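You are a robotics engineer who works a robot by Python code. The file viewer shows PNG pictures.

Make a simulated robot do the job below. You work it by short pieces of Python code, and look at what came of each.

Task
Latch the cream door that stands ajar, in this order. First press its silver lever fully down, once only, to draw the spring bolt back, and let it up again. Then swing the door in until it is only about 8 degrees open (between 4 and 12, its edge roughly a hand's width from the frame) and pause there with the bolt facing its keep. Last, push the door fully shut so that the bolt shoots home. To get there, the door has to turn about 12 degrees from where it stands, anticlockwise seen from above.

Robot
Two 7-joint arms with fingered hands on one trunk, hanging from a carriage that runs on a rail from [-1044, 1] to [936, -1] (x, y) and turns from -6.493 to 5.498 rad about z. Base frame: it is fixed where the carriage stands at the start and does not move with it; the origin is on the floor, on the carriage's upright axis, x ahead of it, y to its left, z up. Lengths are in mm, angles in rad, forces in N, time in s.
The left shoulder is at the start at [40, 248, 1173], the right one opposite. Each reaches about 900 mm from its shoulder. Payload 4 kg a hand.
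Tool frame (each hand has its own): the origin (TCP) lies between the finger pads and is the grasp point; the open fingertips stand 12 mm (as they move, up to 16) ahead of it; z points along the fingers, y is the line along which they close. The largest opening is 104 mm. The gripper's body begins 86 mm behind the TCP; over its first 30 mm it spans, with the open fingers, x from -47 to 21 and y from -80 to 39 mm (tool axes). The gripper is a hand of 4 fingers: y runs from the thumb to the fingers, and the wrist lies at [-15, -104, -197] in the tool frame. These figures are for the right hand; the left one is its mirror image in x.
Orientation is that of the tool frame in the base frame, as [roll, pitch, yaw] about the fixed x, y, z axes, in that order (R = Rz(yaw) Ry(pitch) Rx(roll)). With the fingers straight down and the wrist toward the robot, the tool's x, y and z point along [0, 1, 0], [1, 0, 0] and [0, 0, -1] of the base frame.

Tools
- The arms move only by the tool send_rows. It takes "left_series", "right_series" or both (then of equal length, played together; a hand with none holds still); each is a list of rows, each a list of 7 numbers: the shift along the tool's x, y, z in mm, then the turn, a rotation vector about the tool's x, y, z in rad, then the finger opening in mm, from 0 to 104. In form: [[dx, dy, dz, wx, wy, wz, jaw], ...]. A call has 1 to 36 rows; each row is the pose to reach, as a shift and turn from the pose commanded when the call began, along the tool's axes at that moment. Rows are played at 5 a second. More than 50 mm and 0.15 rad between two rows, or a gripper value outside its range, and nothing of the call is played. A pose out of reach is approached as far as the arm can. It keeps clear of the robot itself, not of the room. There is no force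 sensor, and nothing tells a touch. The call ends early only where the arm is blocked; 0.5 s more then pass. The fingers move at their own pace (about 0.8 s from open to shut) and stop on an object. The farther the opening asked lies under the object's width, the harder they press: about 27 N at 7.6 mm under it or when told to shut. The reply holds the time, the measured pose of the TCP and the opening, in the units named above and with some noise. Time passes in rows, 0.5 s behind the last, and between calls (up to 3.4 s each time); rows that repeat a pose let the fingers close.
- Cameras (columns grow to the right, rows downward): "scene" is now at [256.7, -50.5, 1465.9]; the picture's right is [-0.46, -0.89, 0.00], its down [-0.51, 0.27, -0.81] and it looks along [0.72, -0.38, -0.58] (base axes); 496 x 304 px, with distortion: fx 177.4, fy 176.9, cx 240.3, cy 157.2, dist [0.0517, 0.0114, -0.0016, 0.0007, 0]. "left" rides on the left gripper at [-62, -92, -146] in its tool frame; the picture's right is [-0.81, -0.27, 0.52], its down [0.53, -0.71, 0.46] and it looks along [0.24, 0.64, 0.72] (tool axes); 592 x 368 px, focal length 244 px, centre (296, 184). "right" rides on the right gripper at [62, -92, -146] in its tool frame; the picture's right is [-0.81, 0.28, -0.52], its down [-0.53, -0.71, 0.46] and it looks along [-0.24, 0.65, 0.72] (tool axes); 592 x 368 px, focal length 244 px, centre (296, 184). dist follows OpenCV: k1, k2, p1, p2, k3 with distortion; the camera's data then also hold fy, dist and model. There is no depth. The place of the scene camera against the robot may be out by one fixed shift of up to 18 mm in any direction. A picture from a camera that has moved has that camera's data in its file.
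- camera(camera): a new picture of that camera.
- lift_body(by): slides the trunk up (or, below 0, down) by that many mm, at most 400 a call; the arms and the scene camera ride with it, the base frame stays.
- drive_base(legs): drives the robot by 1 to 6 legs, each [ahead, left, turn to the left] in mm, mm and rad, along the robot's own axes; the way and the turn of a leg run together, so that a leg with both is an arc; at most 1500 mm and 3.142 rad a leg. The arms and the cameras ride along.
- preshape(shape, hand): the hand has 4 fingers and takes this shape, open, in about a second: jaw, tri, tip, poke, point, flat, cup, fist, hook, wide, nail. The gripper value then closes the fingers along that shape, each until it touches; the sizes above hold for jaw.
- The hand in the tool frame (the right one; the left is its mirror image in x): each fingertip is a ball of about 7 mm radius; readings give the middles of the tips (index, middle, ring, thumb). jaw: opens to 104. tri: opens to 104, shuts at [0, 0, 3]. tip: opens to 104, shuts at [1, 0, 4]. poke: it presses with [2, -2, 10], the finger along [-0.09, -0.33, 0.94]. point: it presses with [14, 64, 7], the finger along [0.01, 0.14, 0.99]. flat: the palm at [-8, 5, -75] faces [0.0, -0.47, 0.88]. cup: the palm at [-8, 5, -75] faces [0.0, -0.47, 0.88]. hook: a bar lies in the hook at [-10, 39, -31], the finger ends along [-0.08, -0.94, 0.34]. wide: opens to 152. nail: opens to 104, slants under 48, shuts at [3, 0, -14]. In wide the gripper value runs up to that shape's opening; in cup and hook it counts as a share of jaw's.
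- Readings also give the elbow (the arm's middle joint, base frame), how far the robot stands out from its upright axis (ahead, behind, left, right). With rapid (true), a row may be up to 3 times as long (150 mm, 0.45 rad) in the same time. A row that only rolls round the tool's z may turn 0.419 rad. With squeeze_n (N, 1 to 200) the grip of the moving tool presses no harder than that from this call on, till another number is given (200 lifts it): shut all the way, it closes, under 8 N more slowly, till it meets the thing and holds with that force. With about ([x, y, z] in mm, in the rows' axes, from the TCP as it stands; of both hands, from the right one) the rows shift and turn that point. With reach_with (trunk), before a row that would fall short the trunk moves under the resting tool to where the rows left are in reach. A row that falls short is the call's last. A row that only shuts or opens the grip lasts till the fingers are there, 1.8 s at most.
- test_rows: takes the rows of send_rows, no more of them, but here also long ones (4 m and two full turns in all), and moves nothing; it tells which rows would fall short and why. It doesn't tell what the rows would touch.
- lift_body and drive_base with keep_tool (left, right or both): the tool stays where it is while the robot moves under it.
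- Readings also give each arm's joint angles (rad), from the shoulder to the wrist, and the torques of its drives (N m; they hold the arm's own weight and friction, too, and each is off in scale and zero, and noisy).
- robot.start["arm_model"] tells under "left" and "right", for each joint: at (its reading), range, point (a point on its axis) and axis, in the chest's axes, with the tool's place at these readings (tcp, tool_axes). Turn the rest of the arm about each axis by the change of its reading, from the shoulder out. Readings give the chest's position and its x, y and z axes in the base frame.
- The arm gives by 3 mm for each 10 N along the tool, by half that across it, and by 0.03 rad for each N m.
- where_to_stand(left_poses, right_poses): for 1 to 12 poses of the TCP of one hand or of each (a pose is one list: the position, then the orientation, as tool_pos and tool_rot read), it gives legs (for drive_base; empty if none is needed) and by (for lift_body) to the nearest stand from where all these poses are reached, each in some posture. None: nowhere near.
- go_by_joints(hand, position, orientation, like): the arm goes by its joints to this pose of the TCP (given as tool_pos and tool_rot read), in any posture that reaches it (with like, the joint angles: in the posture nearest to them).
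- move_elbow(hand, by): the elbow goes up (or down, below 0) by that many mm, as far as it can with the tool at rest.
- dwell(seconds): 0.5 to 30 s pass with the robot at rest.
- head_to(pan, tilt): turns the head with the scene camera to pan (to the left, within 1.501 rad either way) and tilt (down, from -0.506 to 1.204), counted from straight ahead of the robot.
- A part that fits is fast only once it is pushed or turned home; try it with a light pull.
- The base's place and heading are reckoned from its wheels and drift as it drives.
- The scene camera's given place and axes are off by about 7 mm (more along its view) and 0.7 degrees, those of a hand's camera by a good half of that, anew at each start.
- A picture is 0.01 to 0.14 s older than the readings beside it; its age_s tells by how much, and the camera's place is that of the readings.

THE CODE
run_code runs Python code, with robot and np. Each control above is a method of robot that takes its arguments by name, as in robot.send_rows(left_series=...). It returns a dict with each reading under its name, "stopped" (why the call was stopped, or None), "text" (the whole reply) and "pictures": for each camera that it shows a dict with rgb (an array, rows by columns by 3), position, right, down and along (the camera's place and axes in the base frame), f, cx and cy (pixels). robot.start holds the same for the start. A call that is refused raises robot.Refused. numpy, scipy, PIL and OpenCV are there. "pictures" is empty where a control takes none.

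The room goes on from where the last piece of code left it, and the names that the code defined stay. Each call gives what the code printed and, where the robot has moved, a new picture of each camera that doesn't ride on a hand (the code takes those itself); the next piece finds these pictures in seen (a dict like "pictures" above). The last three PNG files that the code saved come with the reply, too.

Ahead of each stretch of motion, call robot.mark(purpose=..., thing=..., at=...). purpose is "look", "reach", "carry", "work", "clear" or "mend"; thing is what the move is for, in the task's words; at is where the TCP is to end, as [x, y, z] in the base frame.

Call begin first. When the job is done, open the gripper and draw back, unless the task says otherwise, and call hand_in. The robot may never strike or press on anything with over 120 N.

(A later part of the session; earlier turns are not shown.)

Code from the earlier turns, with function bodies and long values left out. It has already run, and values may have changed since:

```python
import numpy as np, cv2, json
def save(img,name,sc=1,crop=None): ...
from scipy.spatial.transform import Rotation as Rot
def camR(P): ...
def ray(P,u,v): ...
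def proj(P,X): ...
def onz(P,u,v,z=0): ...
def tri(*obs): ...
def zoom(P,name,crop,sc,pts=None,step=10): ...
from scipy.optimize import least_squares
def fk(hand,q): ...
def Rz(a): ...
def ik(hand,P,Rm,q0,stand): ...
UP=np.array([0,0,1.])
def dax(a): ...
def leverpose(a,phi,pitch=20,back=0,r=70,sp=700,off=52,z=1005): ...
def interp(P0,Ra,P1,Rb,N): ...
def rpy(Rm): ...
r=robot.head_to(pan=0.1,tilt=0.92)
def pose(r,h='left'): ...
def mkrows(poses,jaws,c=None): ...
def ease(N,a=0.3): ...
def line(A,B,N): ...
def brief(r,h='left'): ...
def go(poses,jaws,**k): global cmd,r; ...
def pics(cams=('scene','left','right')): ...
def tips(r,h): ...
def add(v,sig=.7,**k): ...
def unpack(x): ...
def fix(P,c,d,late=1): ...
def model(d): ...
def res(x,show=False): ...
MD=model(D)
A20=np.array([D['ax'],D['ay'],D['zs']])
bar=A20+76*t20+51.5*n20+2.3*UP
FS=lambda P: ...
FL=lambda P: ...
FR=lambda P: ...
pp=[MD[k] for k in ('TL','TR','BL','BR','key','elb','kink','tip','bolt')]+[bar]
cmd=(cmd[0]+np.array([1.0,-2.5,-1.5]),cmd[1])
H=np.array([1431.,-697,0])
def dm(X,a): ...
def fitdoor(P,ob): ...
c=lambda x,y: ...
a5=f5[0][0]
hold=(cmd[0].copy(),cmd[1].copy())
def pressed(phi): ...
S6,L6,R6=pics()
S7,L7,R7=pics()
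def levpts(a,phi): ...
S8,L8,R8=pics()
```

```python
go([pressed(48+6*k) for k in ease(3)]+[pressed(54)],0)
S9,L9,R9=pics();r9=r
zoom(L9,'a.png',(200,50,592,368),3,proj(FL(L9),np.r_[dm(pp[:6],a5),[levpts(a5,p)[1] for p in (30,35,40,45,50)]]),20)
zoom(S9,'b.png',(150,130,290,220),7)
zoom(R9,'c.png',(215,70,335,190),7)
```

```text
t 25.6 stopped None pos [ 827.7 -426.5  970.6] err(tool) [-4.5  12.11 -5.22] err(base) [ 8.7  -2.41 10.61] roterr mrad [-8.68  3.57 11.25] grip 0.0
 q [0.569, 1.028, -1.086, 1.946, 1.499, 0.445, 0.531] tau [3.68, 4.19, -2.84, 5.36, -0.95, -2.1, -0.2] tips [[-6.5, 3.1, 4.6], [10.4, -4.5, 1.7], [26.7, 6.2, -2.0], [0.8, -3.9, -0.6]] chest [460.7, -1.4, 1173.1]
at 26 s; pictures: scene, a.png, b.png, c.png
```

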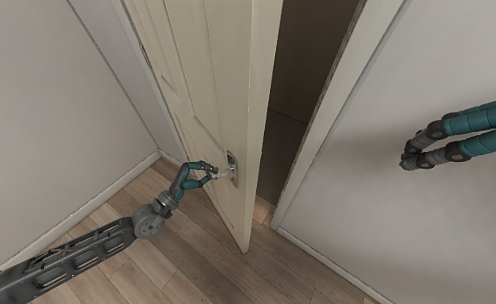

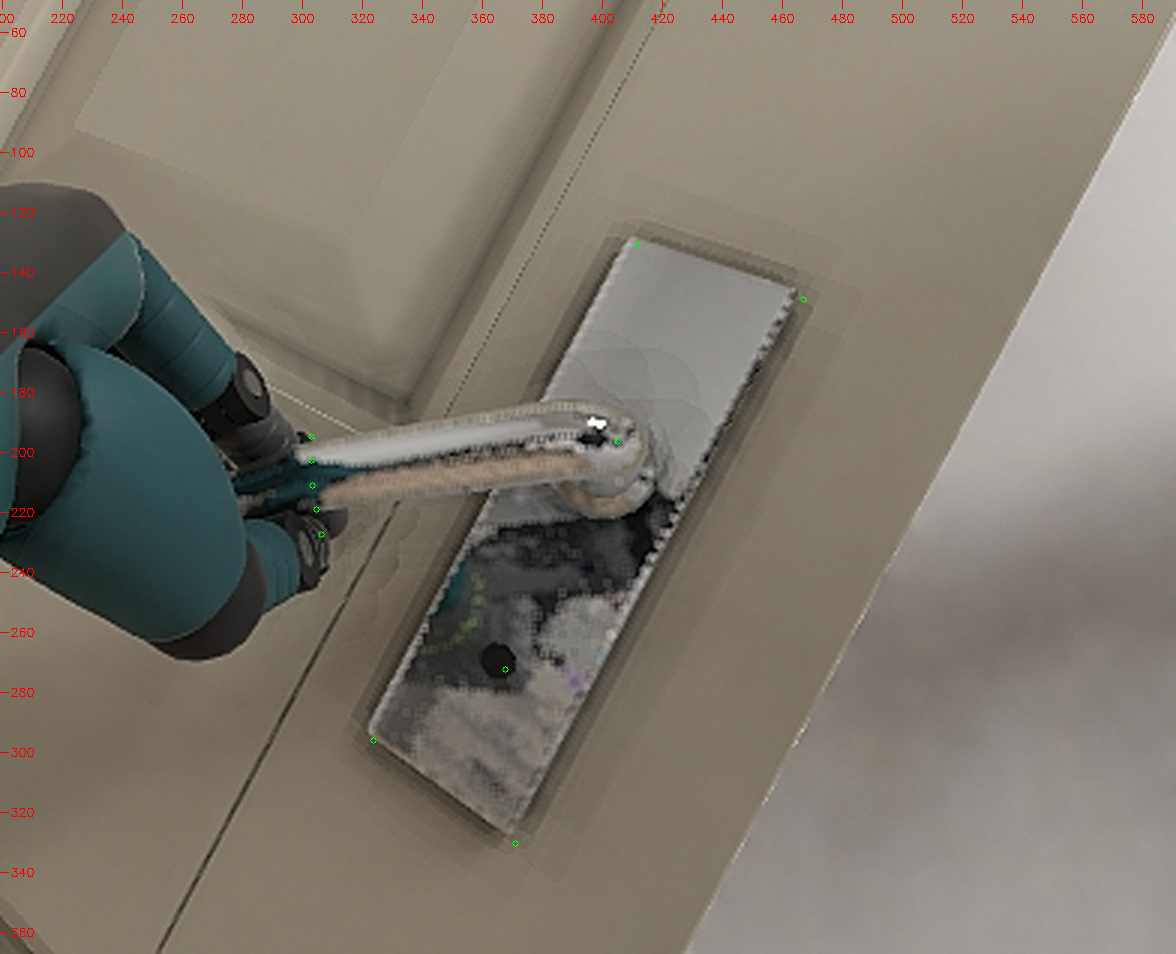

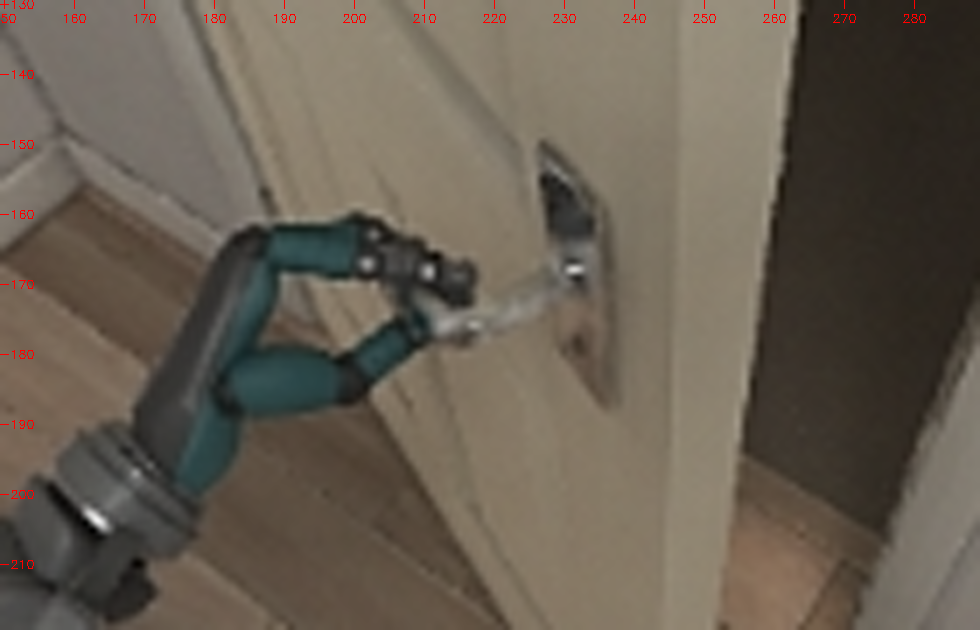

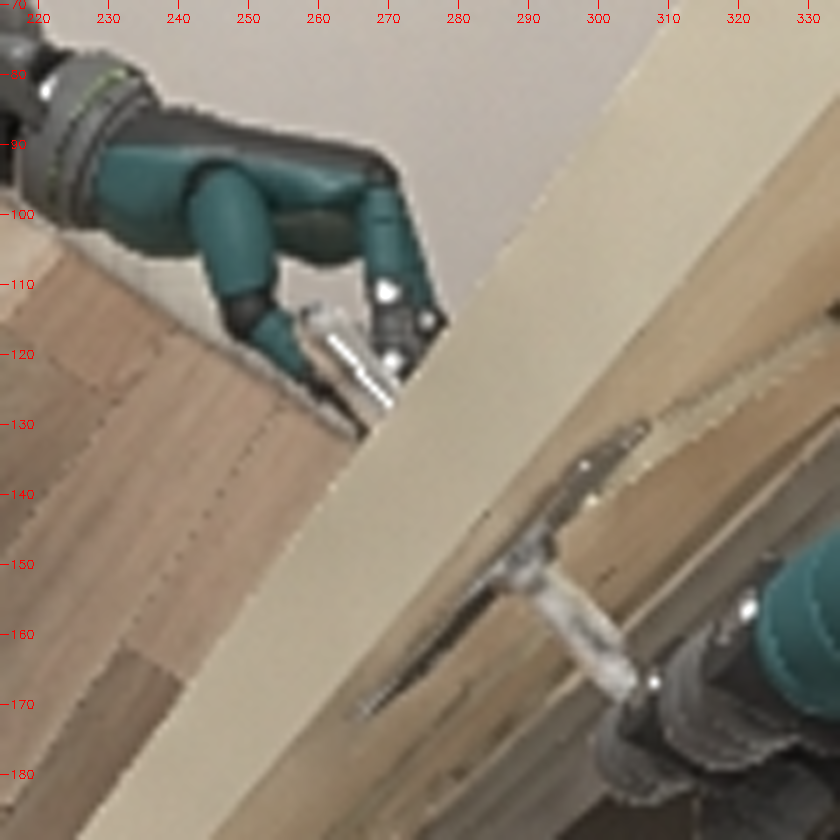

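```python
robot.mark(purpose='work',thing='let the silver lever up again',at=hold[0].tolist())
go([pressed(54*(1-k)) for k in ease(11)]+[pressed(0)],0)
S10,L10,R10=pics();r10=r
zoom(L10,'a.png',(200,50,592,368),3,proj(FL(L10),np.r_[dm(pp[:6],a5),[levpts(a5,p)[1] for p in (0,5,10)]]),20)
zoom(S10,'b.png',(150,130,290,220),7)
zoom(R10,'c.png',(215,70,335,190),7)
```

```text
t 28.3 stopped None pos [ 848.3 -434.1 1017.5] err(tool) [-0.84 -3.84  0.18] err(base) [-0.61  1.5  -3.59] roterr mrad [ -0.68   5.76 -10.33] grip 0.0
 q [0.775, 1.091, -1.138, 1.883, 0.888, 0.48, 0.37] tau [16.96, 6.46, 11.85, 3.03, 0.72, 2.67, 0.03] tips [[-5.0, 2.1, 3.9], [11.3, -7.2, -0.1], [26.7, 6.2, -2.0], [-1.4, -5.7, -0.3]] chest [456.1, 0.2, 1173.7]
at 28 s; pictures: scene, a.png, b.png, c.png
```

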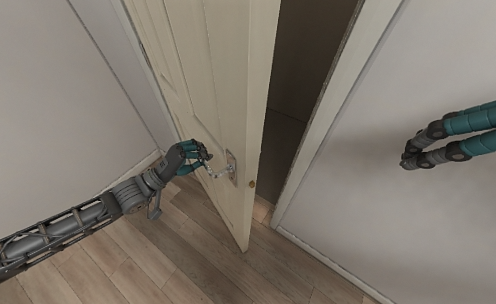

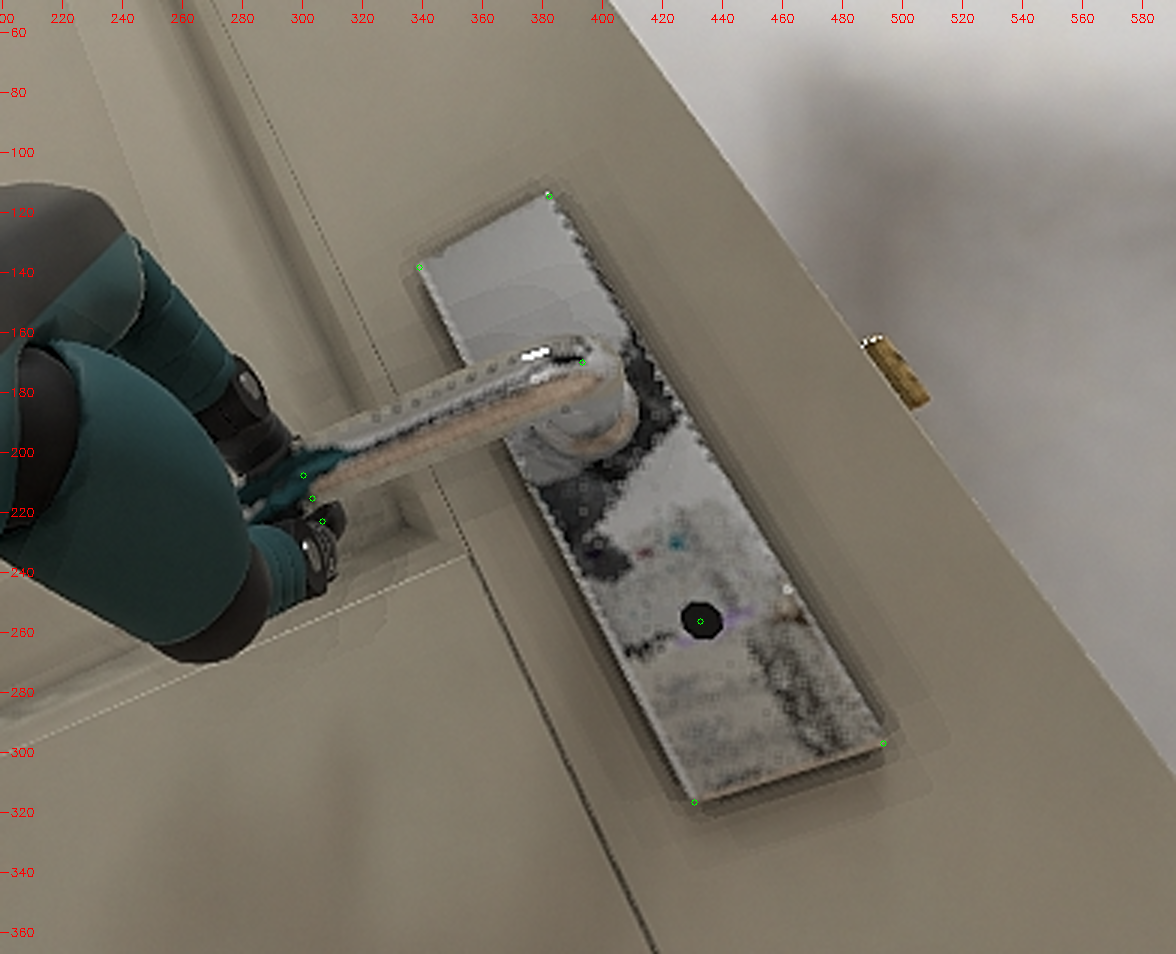

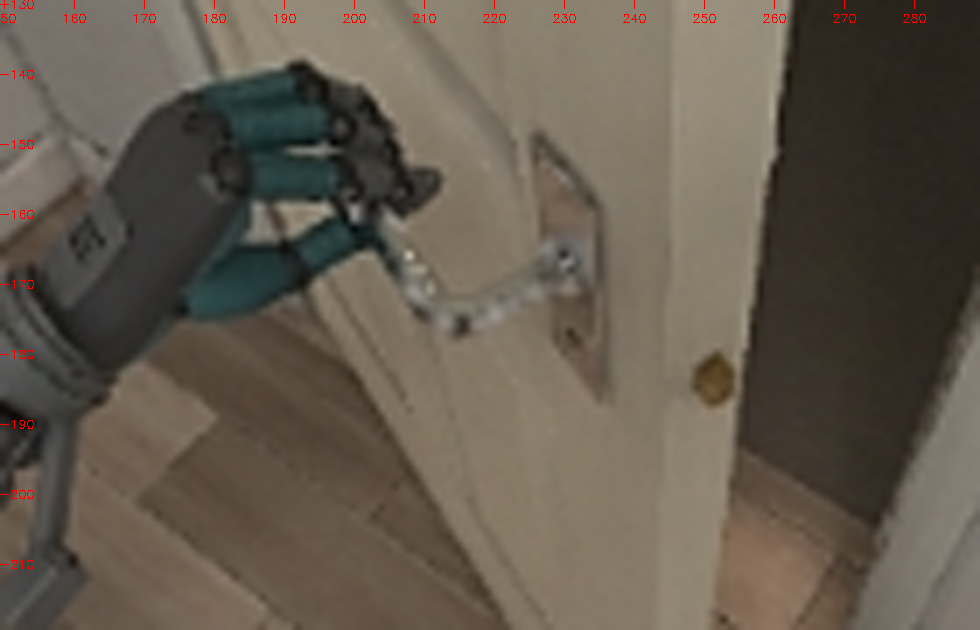

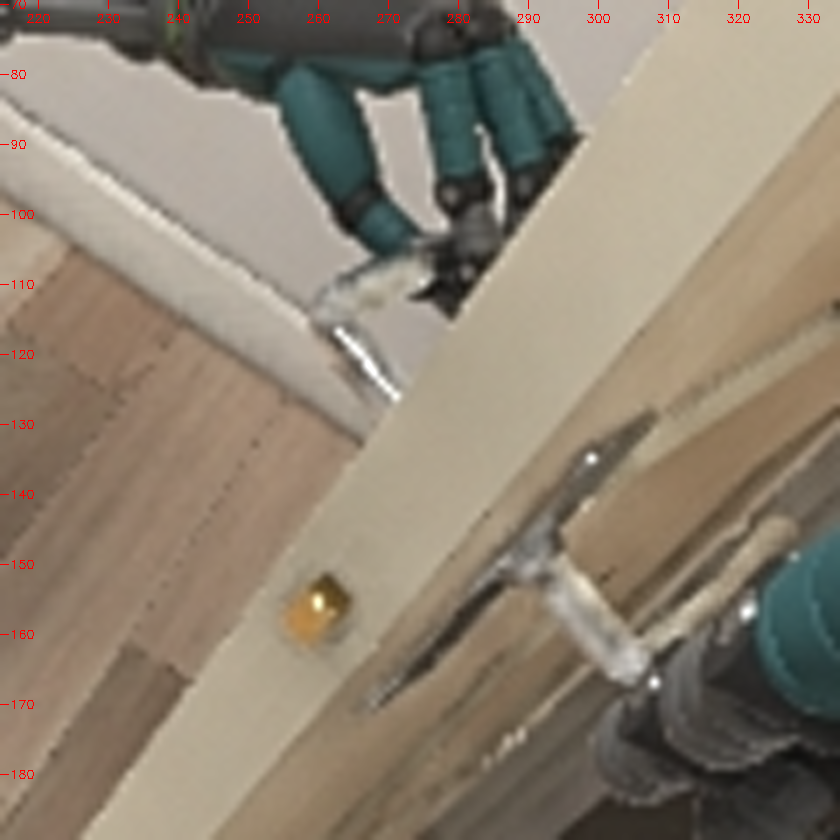

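```python
def swung(a,dz=-2.0):
    Q=Rz(np.radians(a5-a));return H+Q@(hold[0]-H)+dz*UP,Q@hold[1]
ps=[swung(a5+(7.8-a5)*k,-2*min(1,3*k)) for k in ease(13)]
tr=robot.test_rows(left_series=mkrows(ps+[swung(4),swung(0),swung(-2.5)],0))['text'];print(tr)
assert 'every row is in reach' in tr
robot.mark(purpose='work',thing='swing the cream door in to about 8 degrees and pause',at=ps[-1][0].tolist())
go(ps,0)
r=robot.dwell(seconds=2.5);brief(r)
S11,L11,R11=pics();r11=r
zoom(L11,'a.png',(200,50,592,368),3,proj(FL(L11),dm(pp[:6]+[MD['bolt']],7.8)),20)
zoom(S11,'b.png',(130,60,370,280),5,proj(FS(S11),dm(pp+[MD['foot']],7.8)),20)
zoom(R11,'c.png',(150,50,400,330),4,proj(FR(R11),dm(pp+[MD['foot']],7.8)),20)
```

```text
every row is in reach
left fingertips at the last pose, as now bent (base frame): [[788.0, -693.0, 1020.0], [804.0, -686.0, 1011.0], [821.0, -689.0, 1023.0], [792.0, -687.0, 1013.0]]
t 31.3 stopped None pos [ 802.7 -575.3 1018.4] err(tool) [-1.82 -0.89  0.04] err(base) [-1.82  0.58 -0.69] roterr mrad [-2.31  1.59 -9.87] grip 0.0
 q [0.579, 0.461, -0.728, 1.628, 1.091, 0.096, -0.284] tau [18.09, 2.57, 8.59, 5.0, -0.09, 2.09, -0.12] tips [[-5.0, 2.1, 3.9], [10.9, -8.6, 0.2], [26.7, 6.2, -2.0], [-1.4, -5.7, -0.3]] chest [457.8, -0.2, 1175.0]
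t 33.8 stopped None pos [ 802.7 -575.2 1018.4] err(tool) [-1.84 -0.92 -0.05] err(base) [-1.82  0.68 -0.69] roterr mrad [-2.31  1.59 -9.87] grip 0.0
 q [0.578, 0.457, -0.724, 1.628, 1.089, 0.096, -0.288] tau [18.43, 3.02, 8.21, 4.67, -0.04, 2.14, -0.06] tips [[-5.0, 2.1, 3.9], [11.2, -7.5, -0.1], [26.7, 6.2, -2.0], [-1.4, -5.7, -0.3]] chest [457.8, -0.1, 1175.0]
at 34 s; pictures: scene, a.png, b.png, c.png
```

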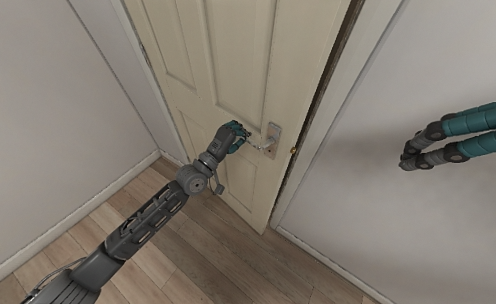

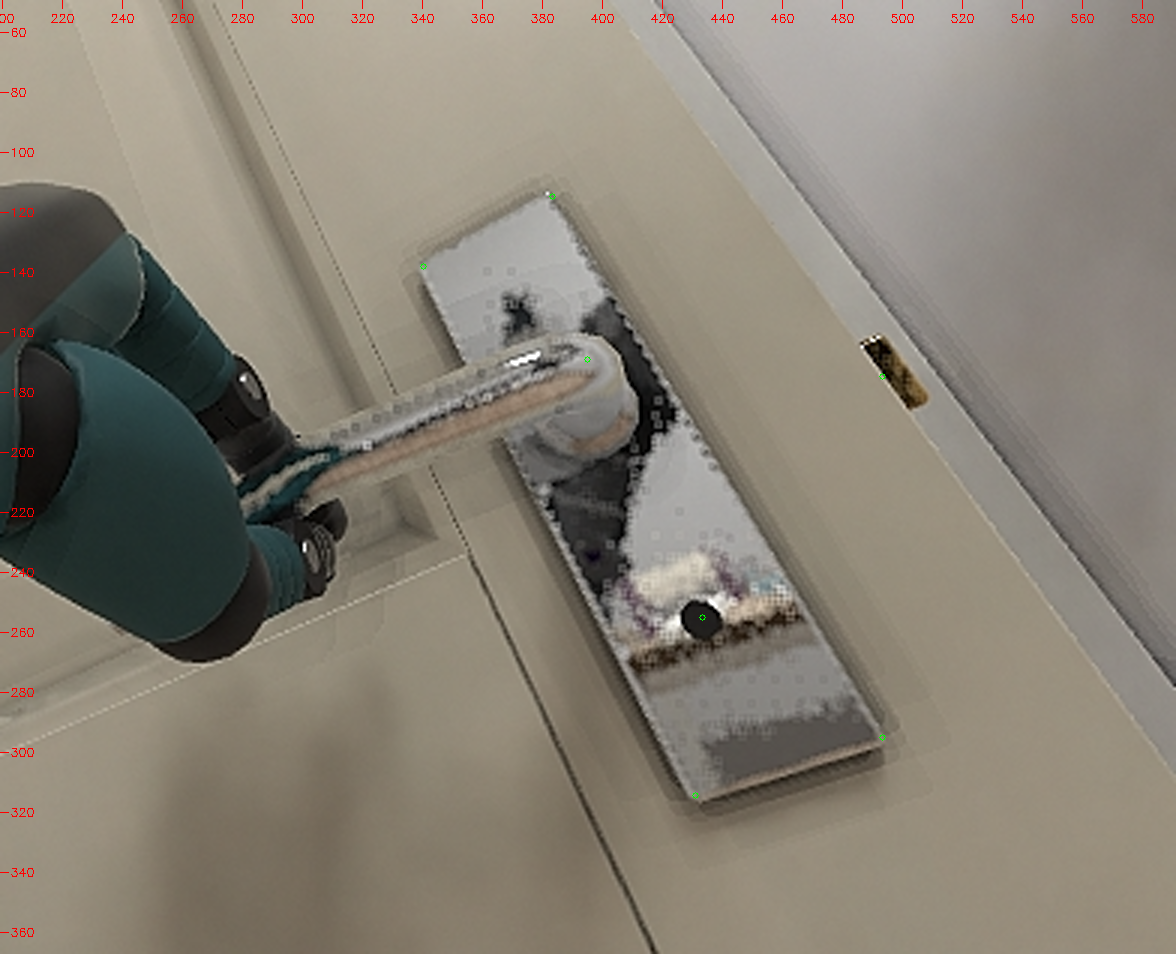

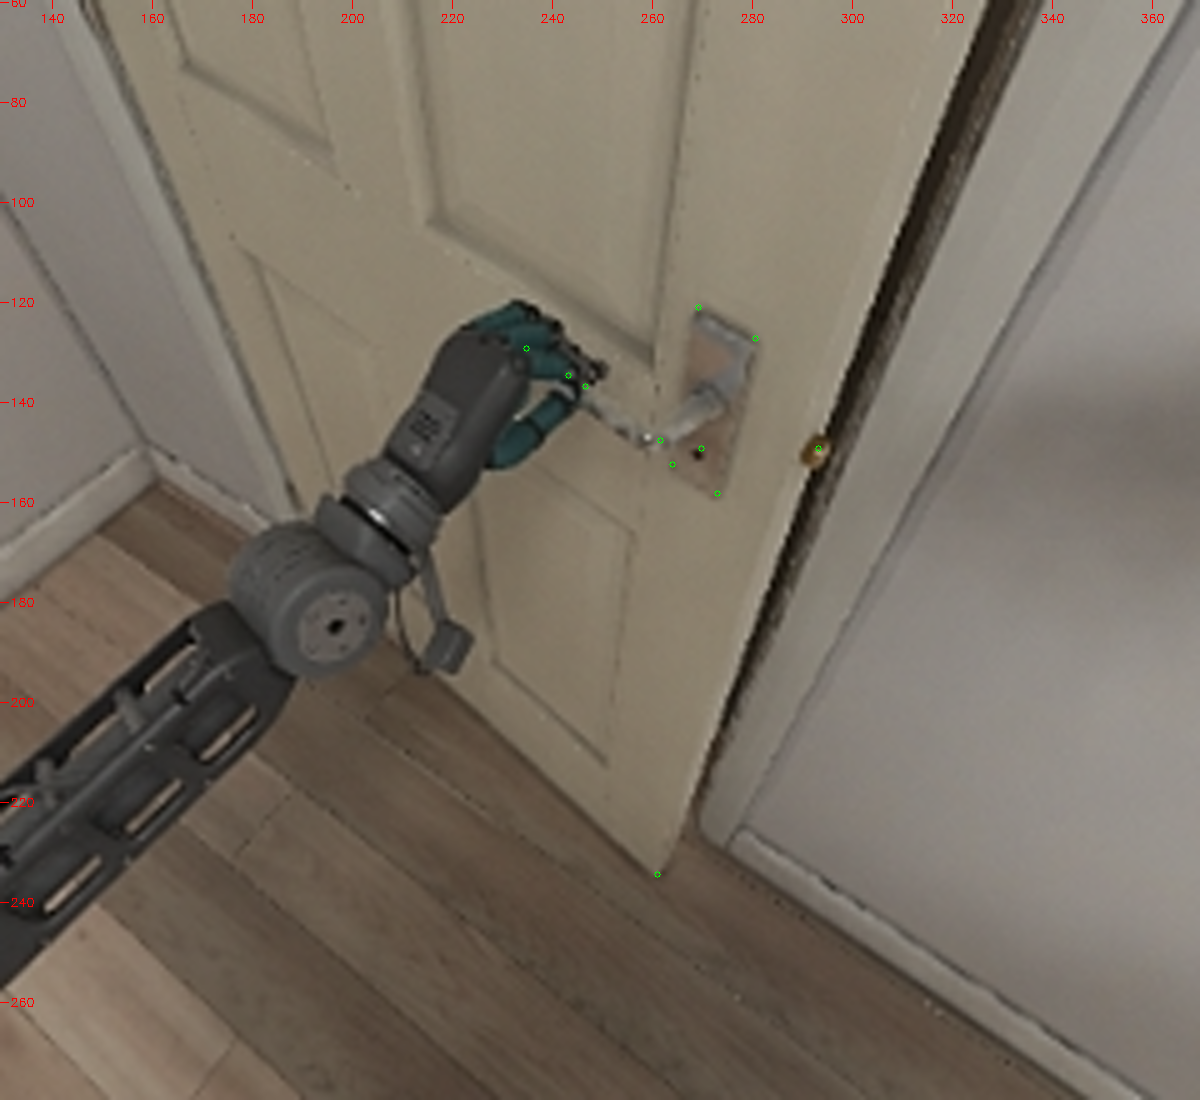

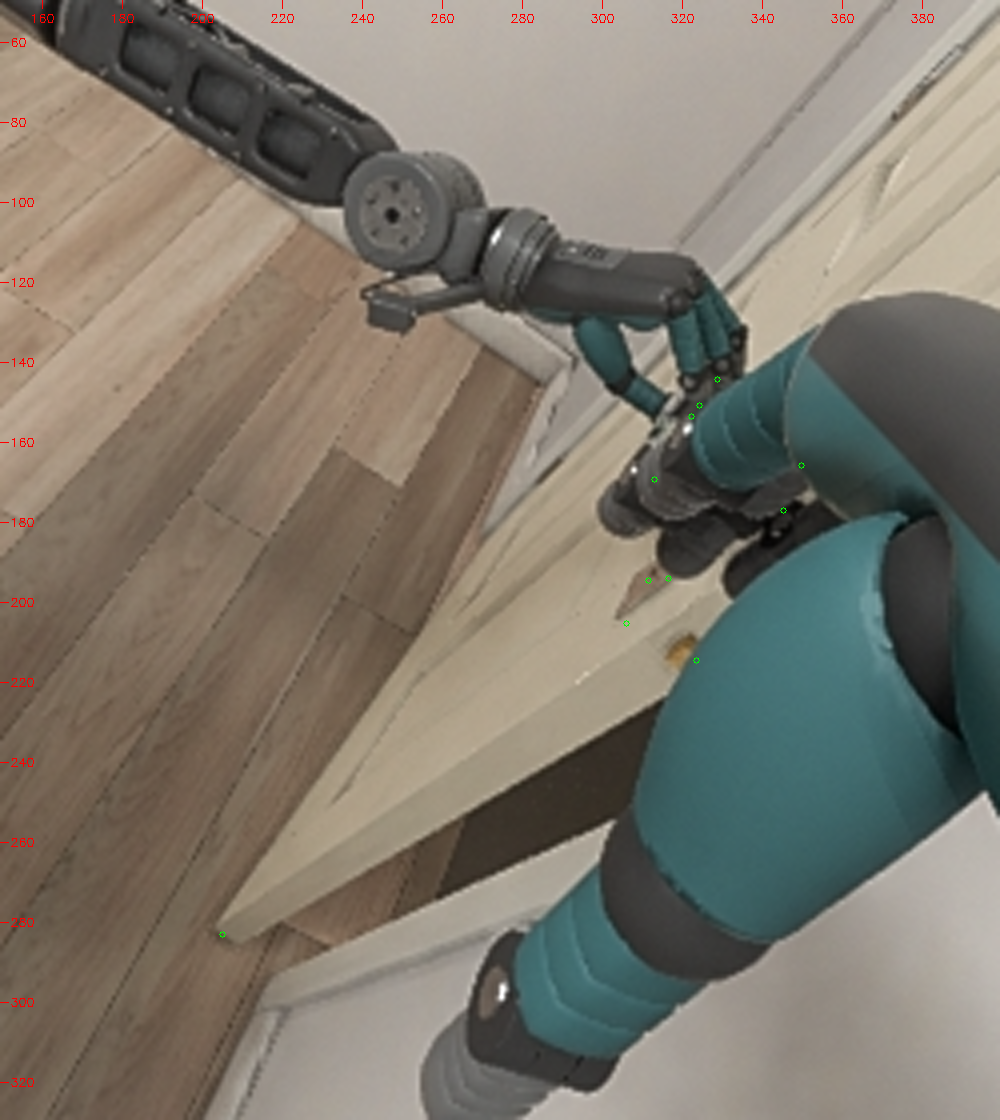

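```python
print(fitdoor(FL(L11),dict(TL=c(417,266),TR=c(550,192),BR=c(886,742),BL=c(696,801),key=c(701,620))))
ps=[swung(7.8+(-0.8-7.8)*k) for k in ease(11)]
robot.mark(purpose='work',thing='push the cream door fully shut so that the bolt shoots home',at=ps[-1][0].tolist())
go(ps+[ps[-1]],0)
S12,L12,R12=pics();r12=r
zoom(L12,'a.png',(200,50,592,368),3,proj(FL(L12),dm(pp[:6]+[MD['bolt']],0)),20)
zoom(S12,'b.png',(130,40,370,260),5,proj(FS(S12),dm(pp+[MD['foot']],0)),20)
zoom(R12,'c.png',(150,50,400,330),4,proj(FR(R12),dm(pp+[MD['foot']],0)),20)
```

```text
(array([ 8.06,  0.62, -0.24]), np.float64(0.6432396639427793))
t 36.3 stopped None pos [ 794.8 -668.7 1015.9] err(tool) [ 1.58 -3.65 -1.07] err(base) [ 1.35  2.22 -3.19] roterr mrad [-2.2   2.61 -3.85] grip 0.0
 q [0.661, 0.084, -0.593, 1.274, 0.956, 0.089, -0.454] tau [23.7, -3.57, 2.99, 9.32, 0.16, 2.21, 0.29] tips [[-5.6, 0.8, 2.7], [11.1, -6.4, 0.4], [26.7, 6.2, -2.0], [-0.1, -4.2, 0.0]] chest [458.2, 0.3, 1175.0]
at 36 s; pictures: scene, a.png, b.png, c.png
```

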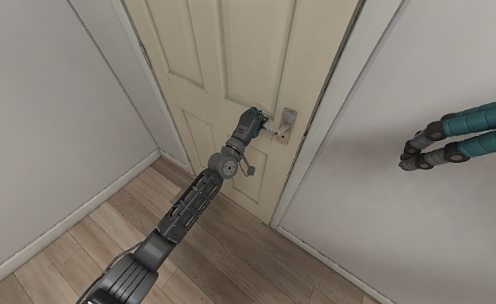

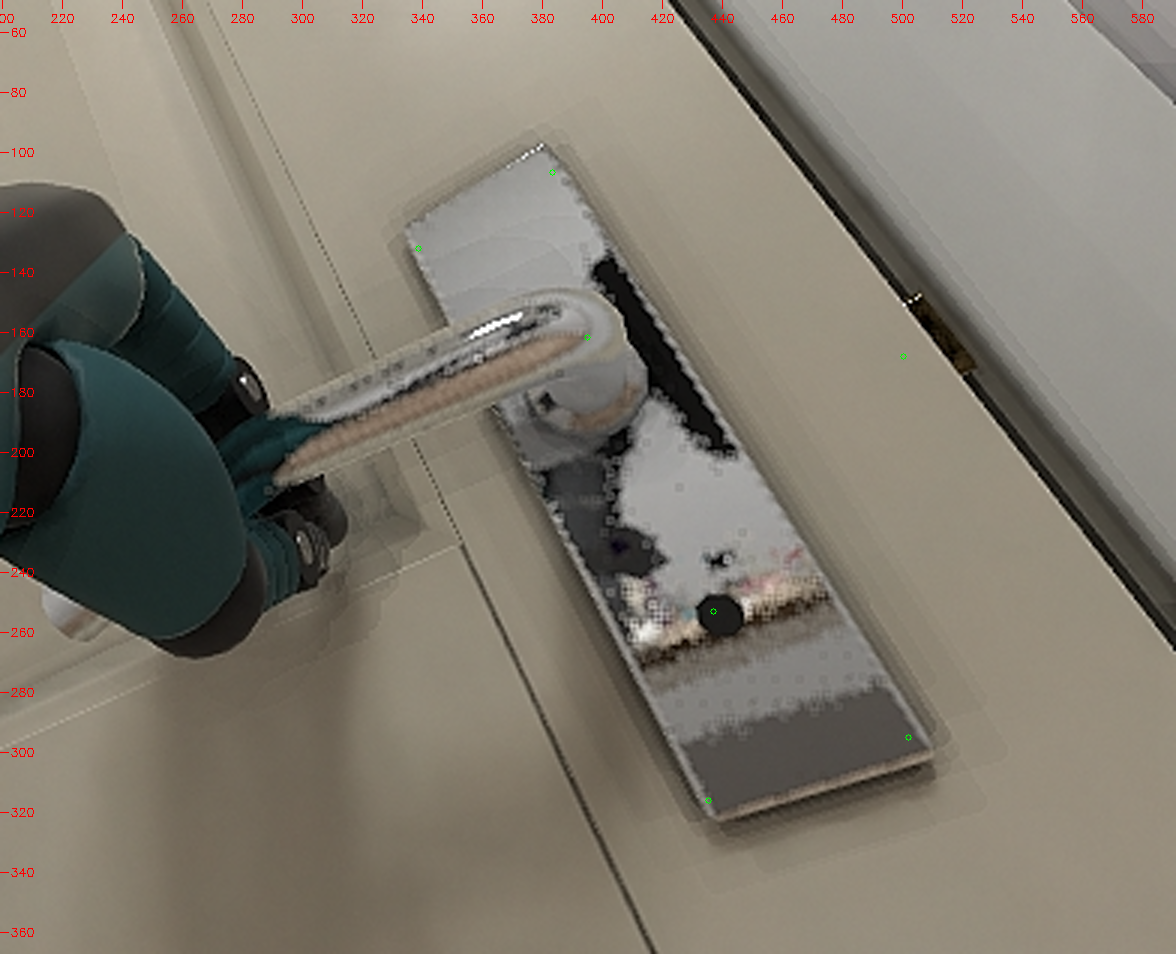

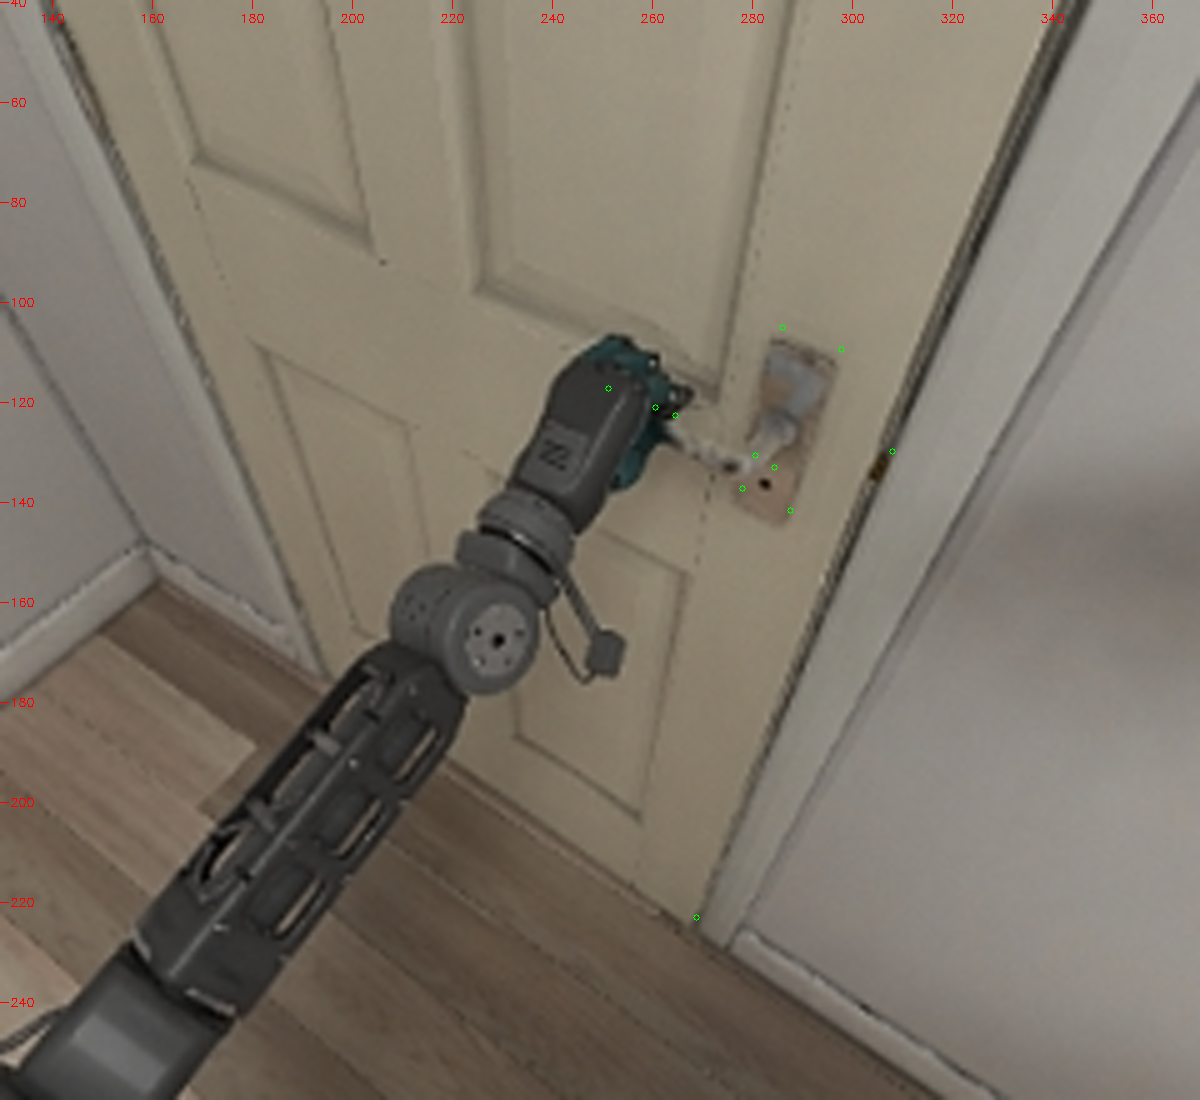

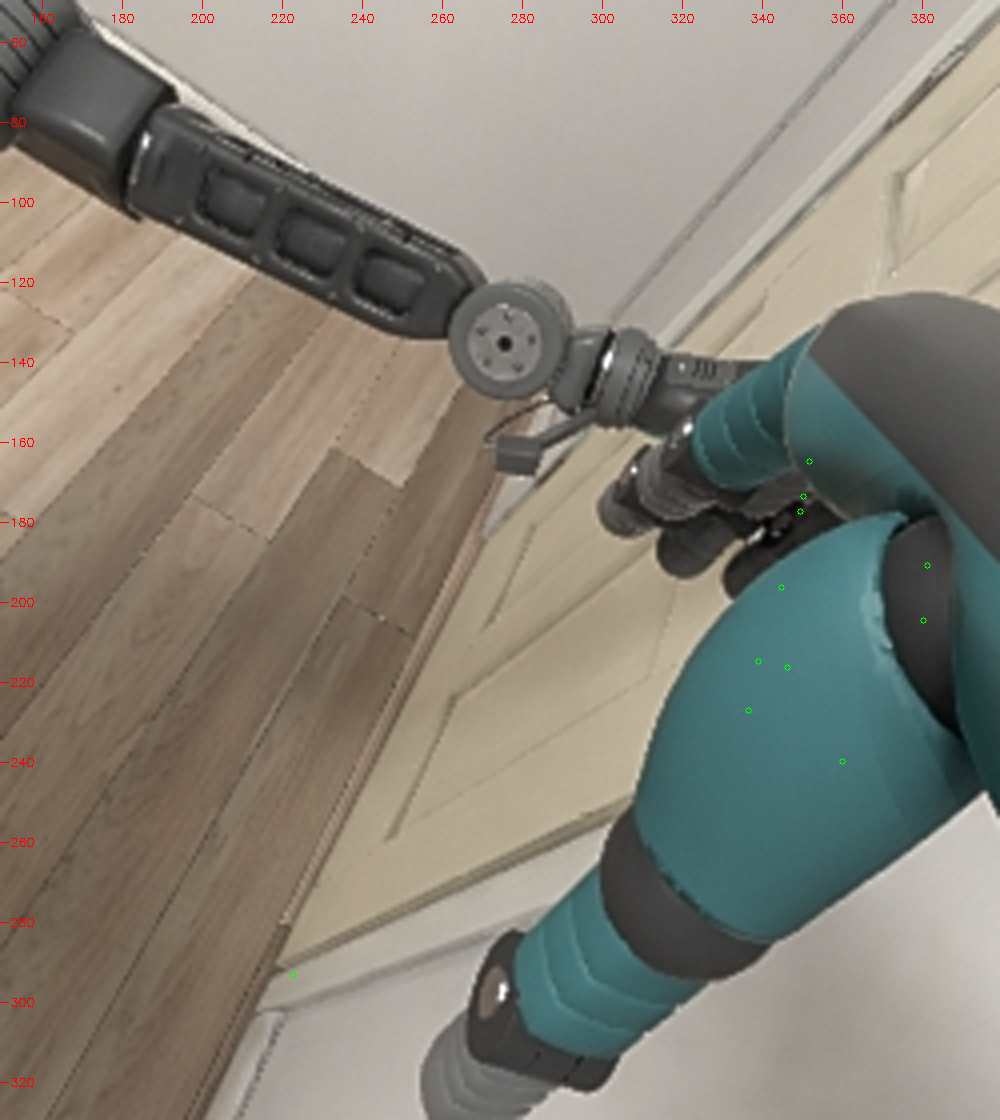

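```python
f12=fitdoor(FL(L12),dict(TL=c(404,231),TR=c(544,143),BR=c(934,754),BL=c(716,820),key=c(720,615)));print(f12)
P12,Rm12=pose(r12);a12=f12[0][0]
print('bar in tool',Rm12.T@(dm(bar,a12)[0]-P12))
t_,n_=dax(a12);A_=dm(A20,a12)[0]
print('tips to face',(tips(r12,'left')-A_)@n_+6-7)
# casing edges: seen in L11, L12, S12
def vline(views_pts):
    A=[];b=[]
    for P,u,v in views_pts:
        o,d=ray(P,u,v);m=np.array([-d[1],d[0]]);m/=np.linalg.norm(m);A.append(m);b.append(m@o[:2])
    x=np.linalg.lstsq(np.array(A),np.array(b),rcond=None)[0];return x,np.array(A)@x-b
zoom(L12,'a.png',(440,90,592,230),8)
zoom(S12,'b.png',(270,90,340,160),14)
save(L12['rgb'],'c.png',2)
```

```text
(array([ 9.54e+01, -8.39e+09, -1.43e+08]), np.float64(123.19999030852279))
bar in tool [ 734.59 -138.8  -603.14]
tips to face [-643.79 -628.1  -611.32 -639.  ]
at 36 s; pictures: a.png, b.png, c.png
```

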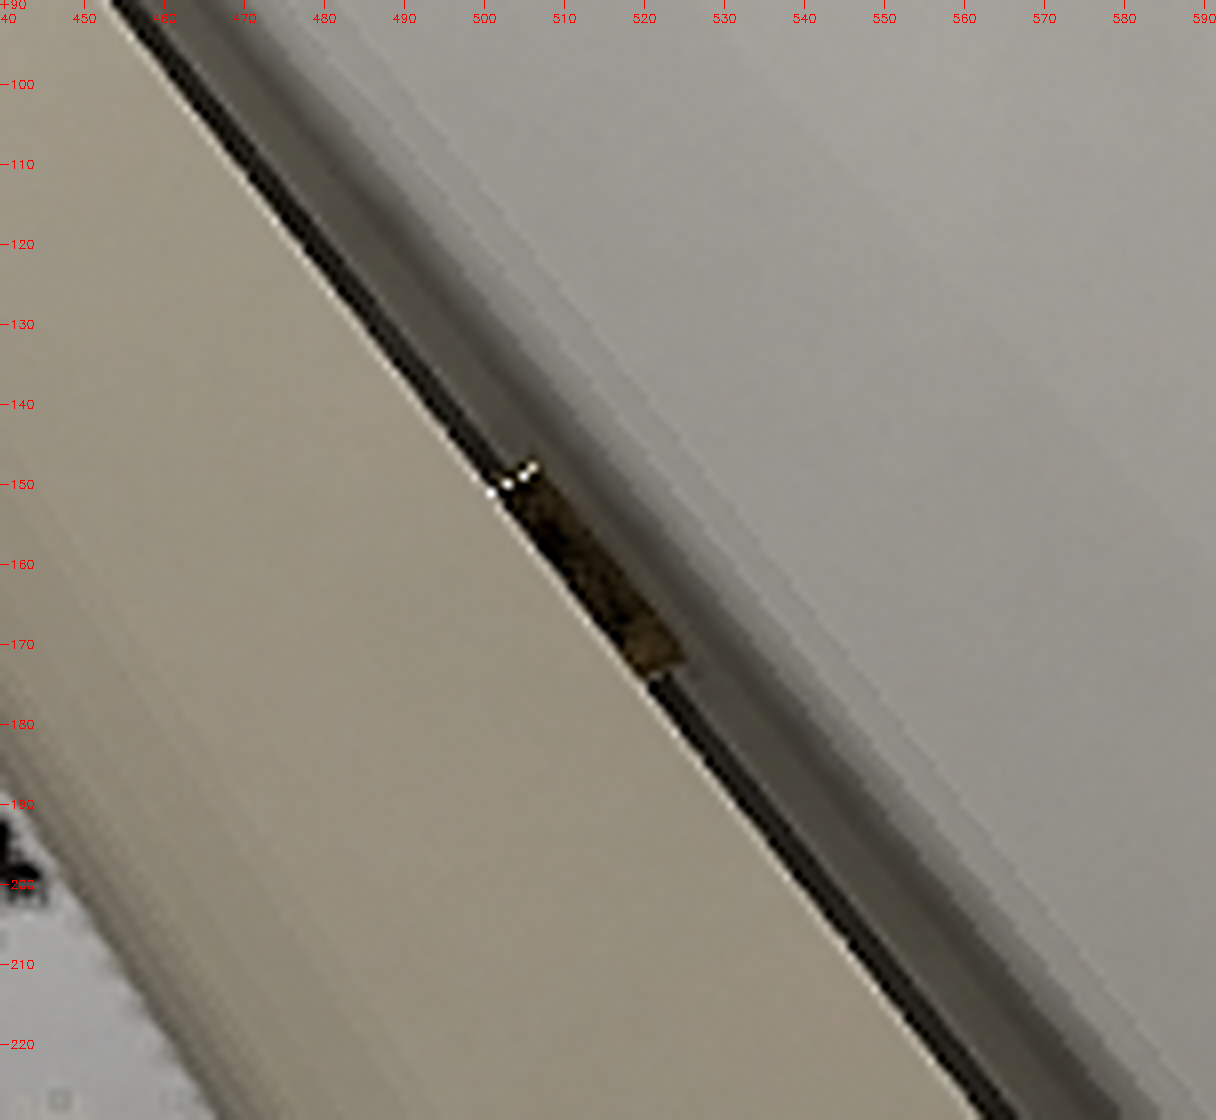

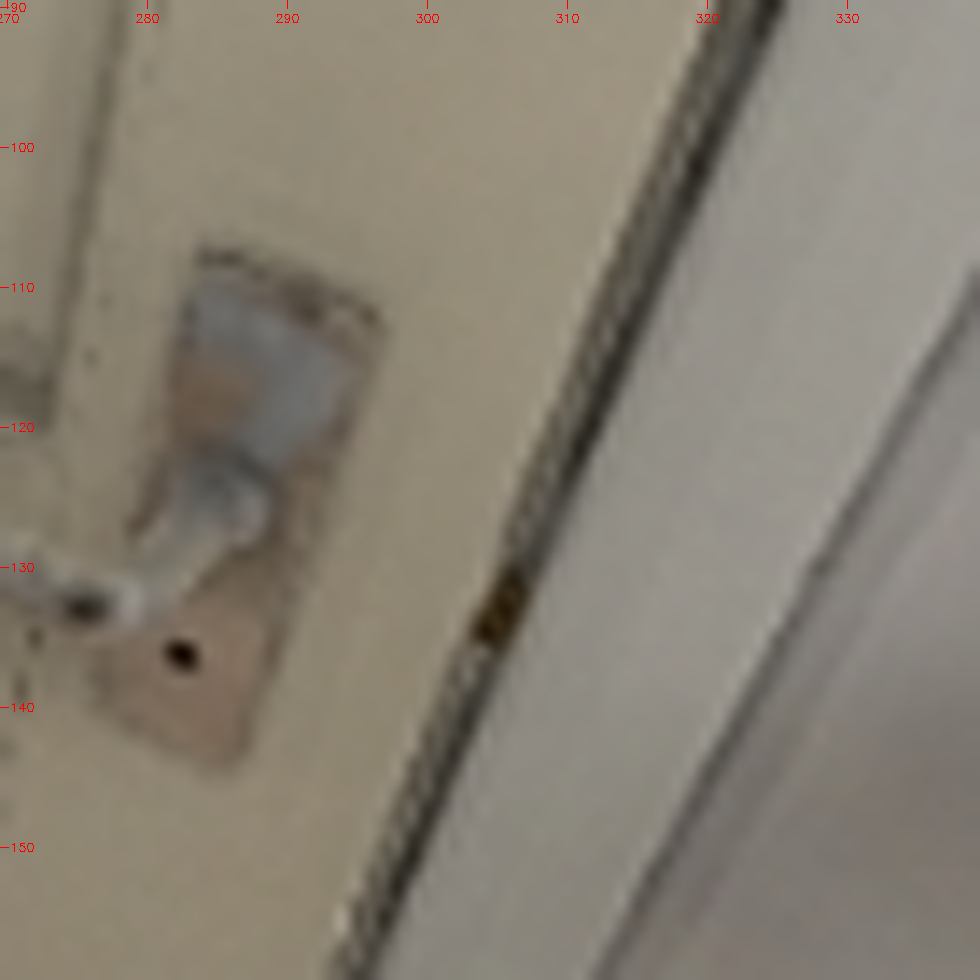

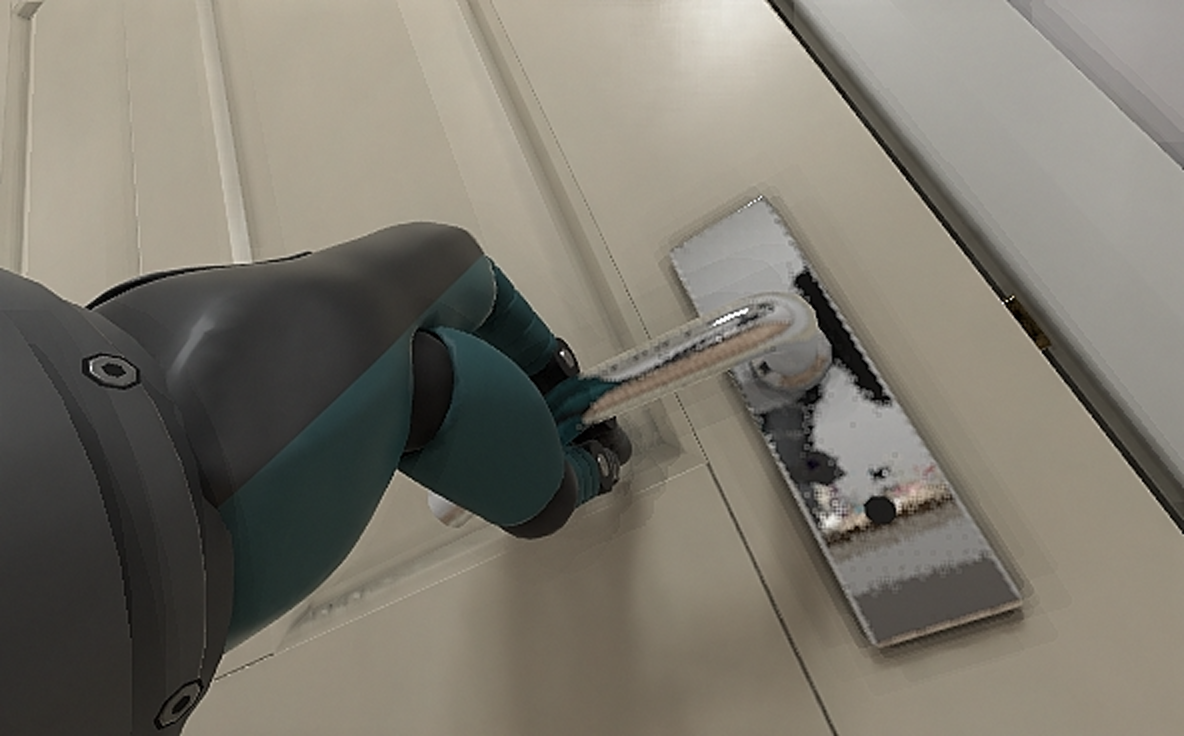

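```python
def fitdoor(P,ob,a=1):
    f=lambda x:np.concatenate([proj(P,dm(MD[k],x[0])+x[1]*dax(x[0])[0]+x[2]*UP)[0]-np.array(v) for k,v in ob.items()])
    o=least_squares(f,[a,0,0]);return o.x,np.abs(o.fun).max()
f12=fitdoor(FL(L12),dict(TL=c(404,231),TR=c(544,143),BR=c(934,754),BL=c(716,820),key=c(720,615)));print(f12)
a12=f12[0][0]
print('bar in tool',Rm12.T@(dm(bar,a12)[0]-P12))
t_,n_=dax(a12);A_=dm(A20,a12)[0]
print('tips to face',(tips(r12,'left')-A_)@n_+6-7, A_)
z8=lambda x,y:(440+x/8-.5,90+y/8-.5)
z14=lambda x,y:(270+x/14-.5,90+y/14-.5)
l11,l12,s12=FL(L11),FL(L12),FS(S12)
print('door edge',vline([(l12,*z8(492,493)),(l12,*z8(110,5)),(l12,*z8(975,1115)),(s12,*z14(468,640))]))
print('casing inner front',vline([(l12,*z8(305,5)),(l12,*z8(1210,1060)),(s12,*z14(530,605)),(s12,*z14(785,5))]))
print('casing outer front',vline([(l12,*c(1068,0)),(l12,*c(1176,105)),(l11,*c(672,20)),(l11,*c(1176,686)),(s12,*z14(820,570)),(s12,*z14(975,280))]))
print('bolt corner',tri((l12,*z8(535,467)),(s12,*z14(526,570))),tri((l12,*z8(686,663)),(s12,*z14(503,645))))
```

```text
(array([1.15, 0.37, 0.32]), np.float64(0.8426432923920686))
bar in tool [ -1.81  -4.94 -37.92]
tips to face [10.34 15.   13.02 14.59] [ 717.36 -681.32 1021.99]
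door edge (array([ 653.14, -691.72]), array([ 0.06, -0.07,  0.01,  0.  ]))
casing inner front (array([ 642.97, -687.24]), array([-0.76,  0.75,  0.36, -0.35]))
casing outer front (array([ 592.1 , -694.07]), array([-0.29, -0.44,  0.47,  0.37,  0.48, -0.6 ]))
bolt corner (array([ 646.93, -701.25, 1012.08]), [1.7, 1.7]) (array([ 646.38, -698.52,  991.95]), [0.4, 0.4])
at 36 s; pictures: none, as the robot has not moved
```

```python
base=cmd
tg=(base[0]+np.array([0.5,-24,-1.0]),base[1])
robot.mark(purpose='work',thing='push the cream door fully shut so that the bolt shoots home',at=tg[0].tolist())
ps=line(base,tg,5)
go(ps+[ps[-1]],0)
S13,L13,R13=pics();r13=r
zoom(L13,'a.png',(200,50,592,368),3,proj(FL(L13),dm(pp[:6]+[MD['bolt']],0)),20)
zoom(S13,'b.png',(270,90,340,160),12)
zoom(S13,'c.png',(130,40,370,260),4,proj(FS(S13),dm(pp+[MD['foot']],0)),20)
```

```text
t 37.6 stopped None pos [ 793.3 -676.4 1018.4] err(tool) [ -1.06  -6.12 -17.47] err(base) [-0.65 18.52  0.31] roterr mrad [-18.75  -3.05  -5.  ] grip 0.0
 q [0.724, 0.091, -0.656, 1.204, 0.963, 0.148, -0.4] tau [24.35, -3.61, 4.06, 1.45, 0.03, 0.17, -0.28] tips [[-6.0, -2.1, 3.5], [10.1, -6.4, 0.8], [26.7, 6.2, -2.0], [1.0, -5.0, 0.1]] chest [457.2, 4.9, 1173.9]
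at 38 s; pictures: scene, a.png, b.png, c.png
```

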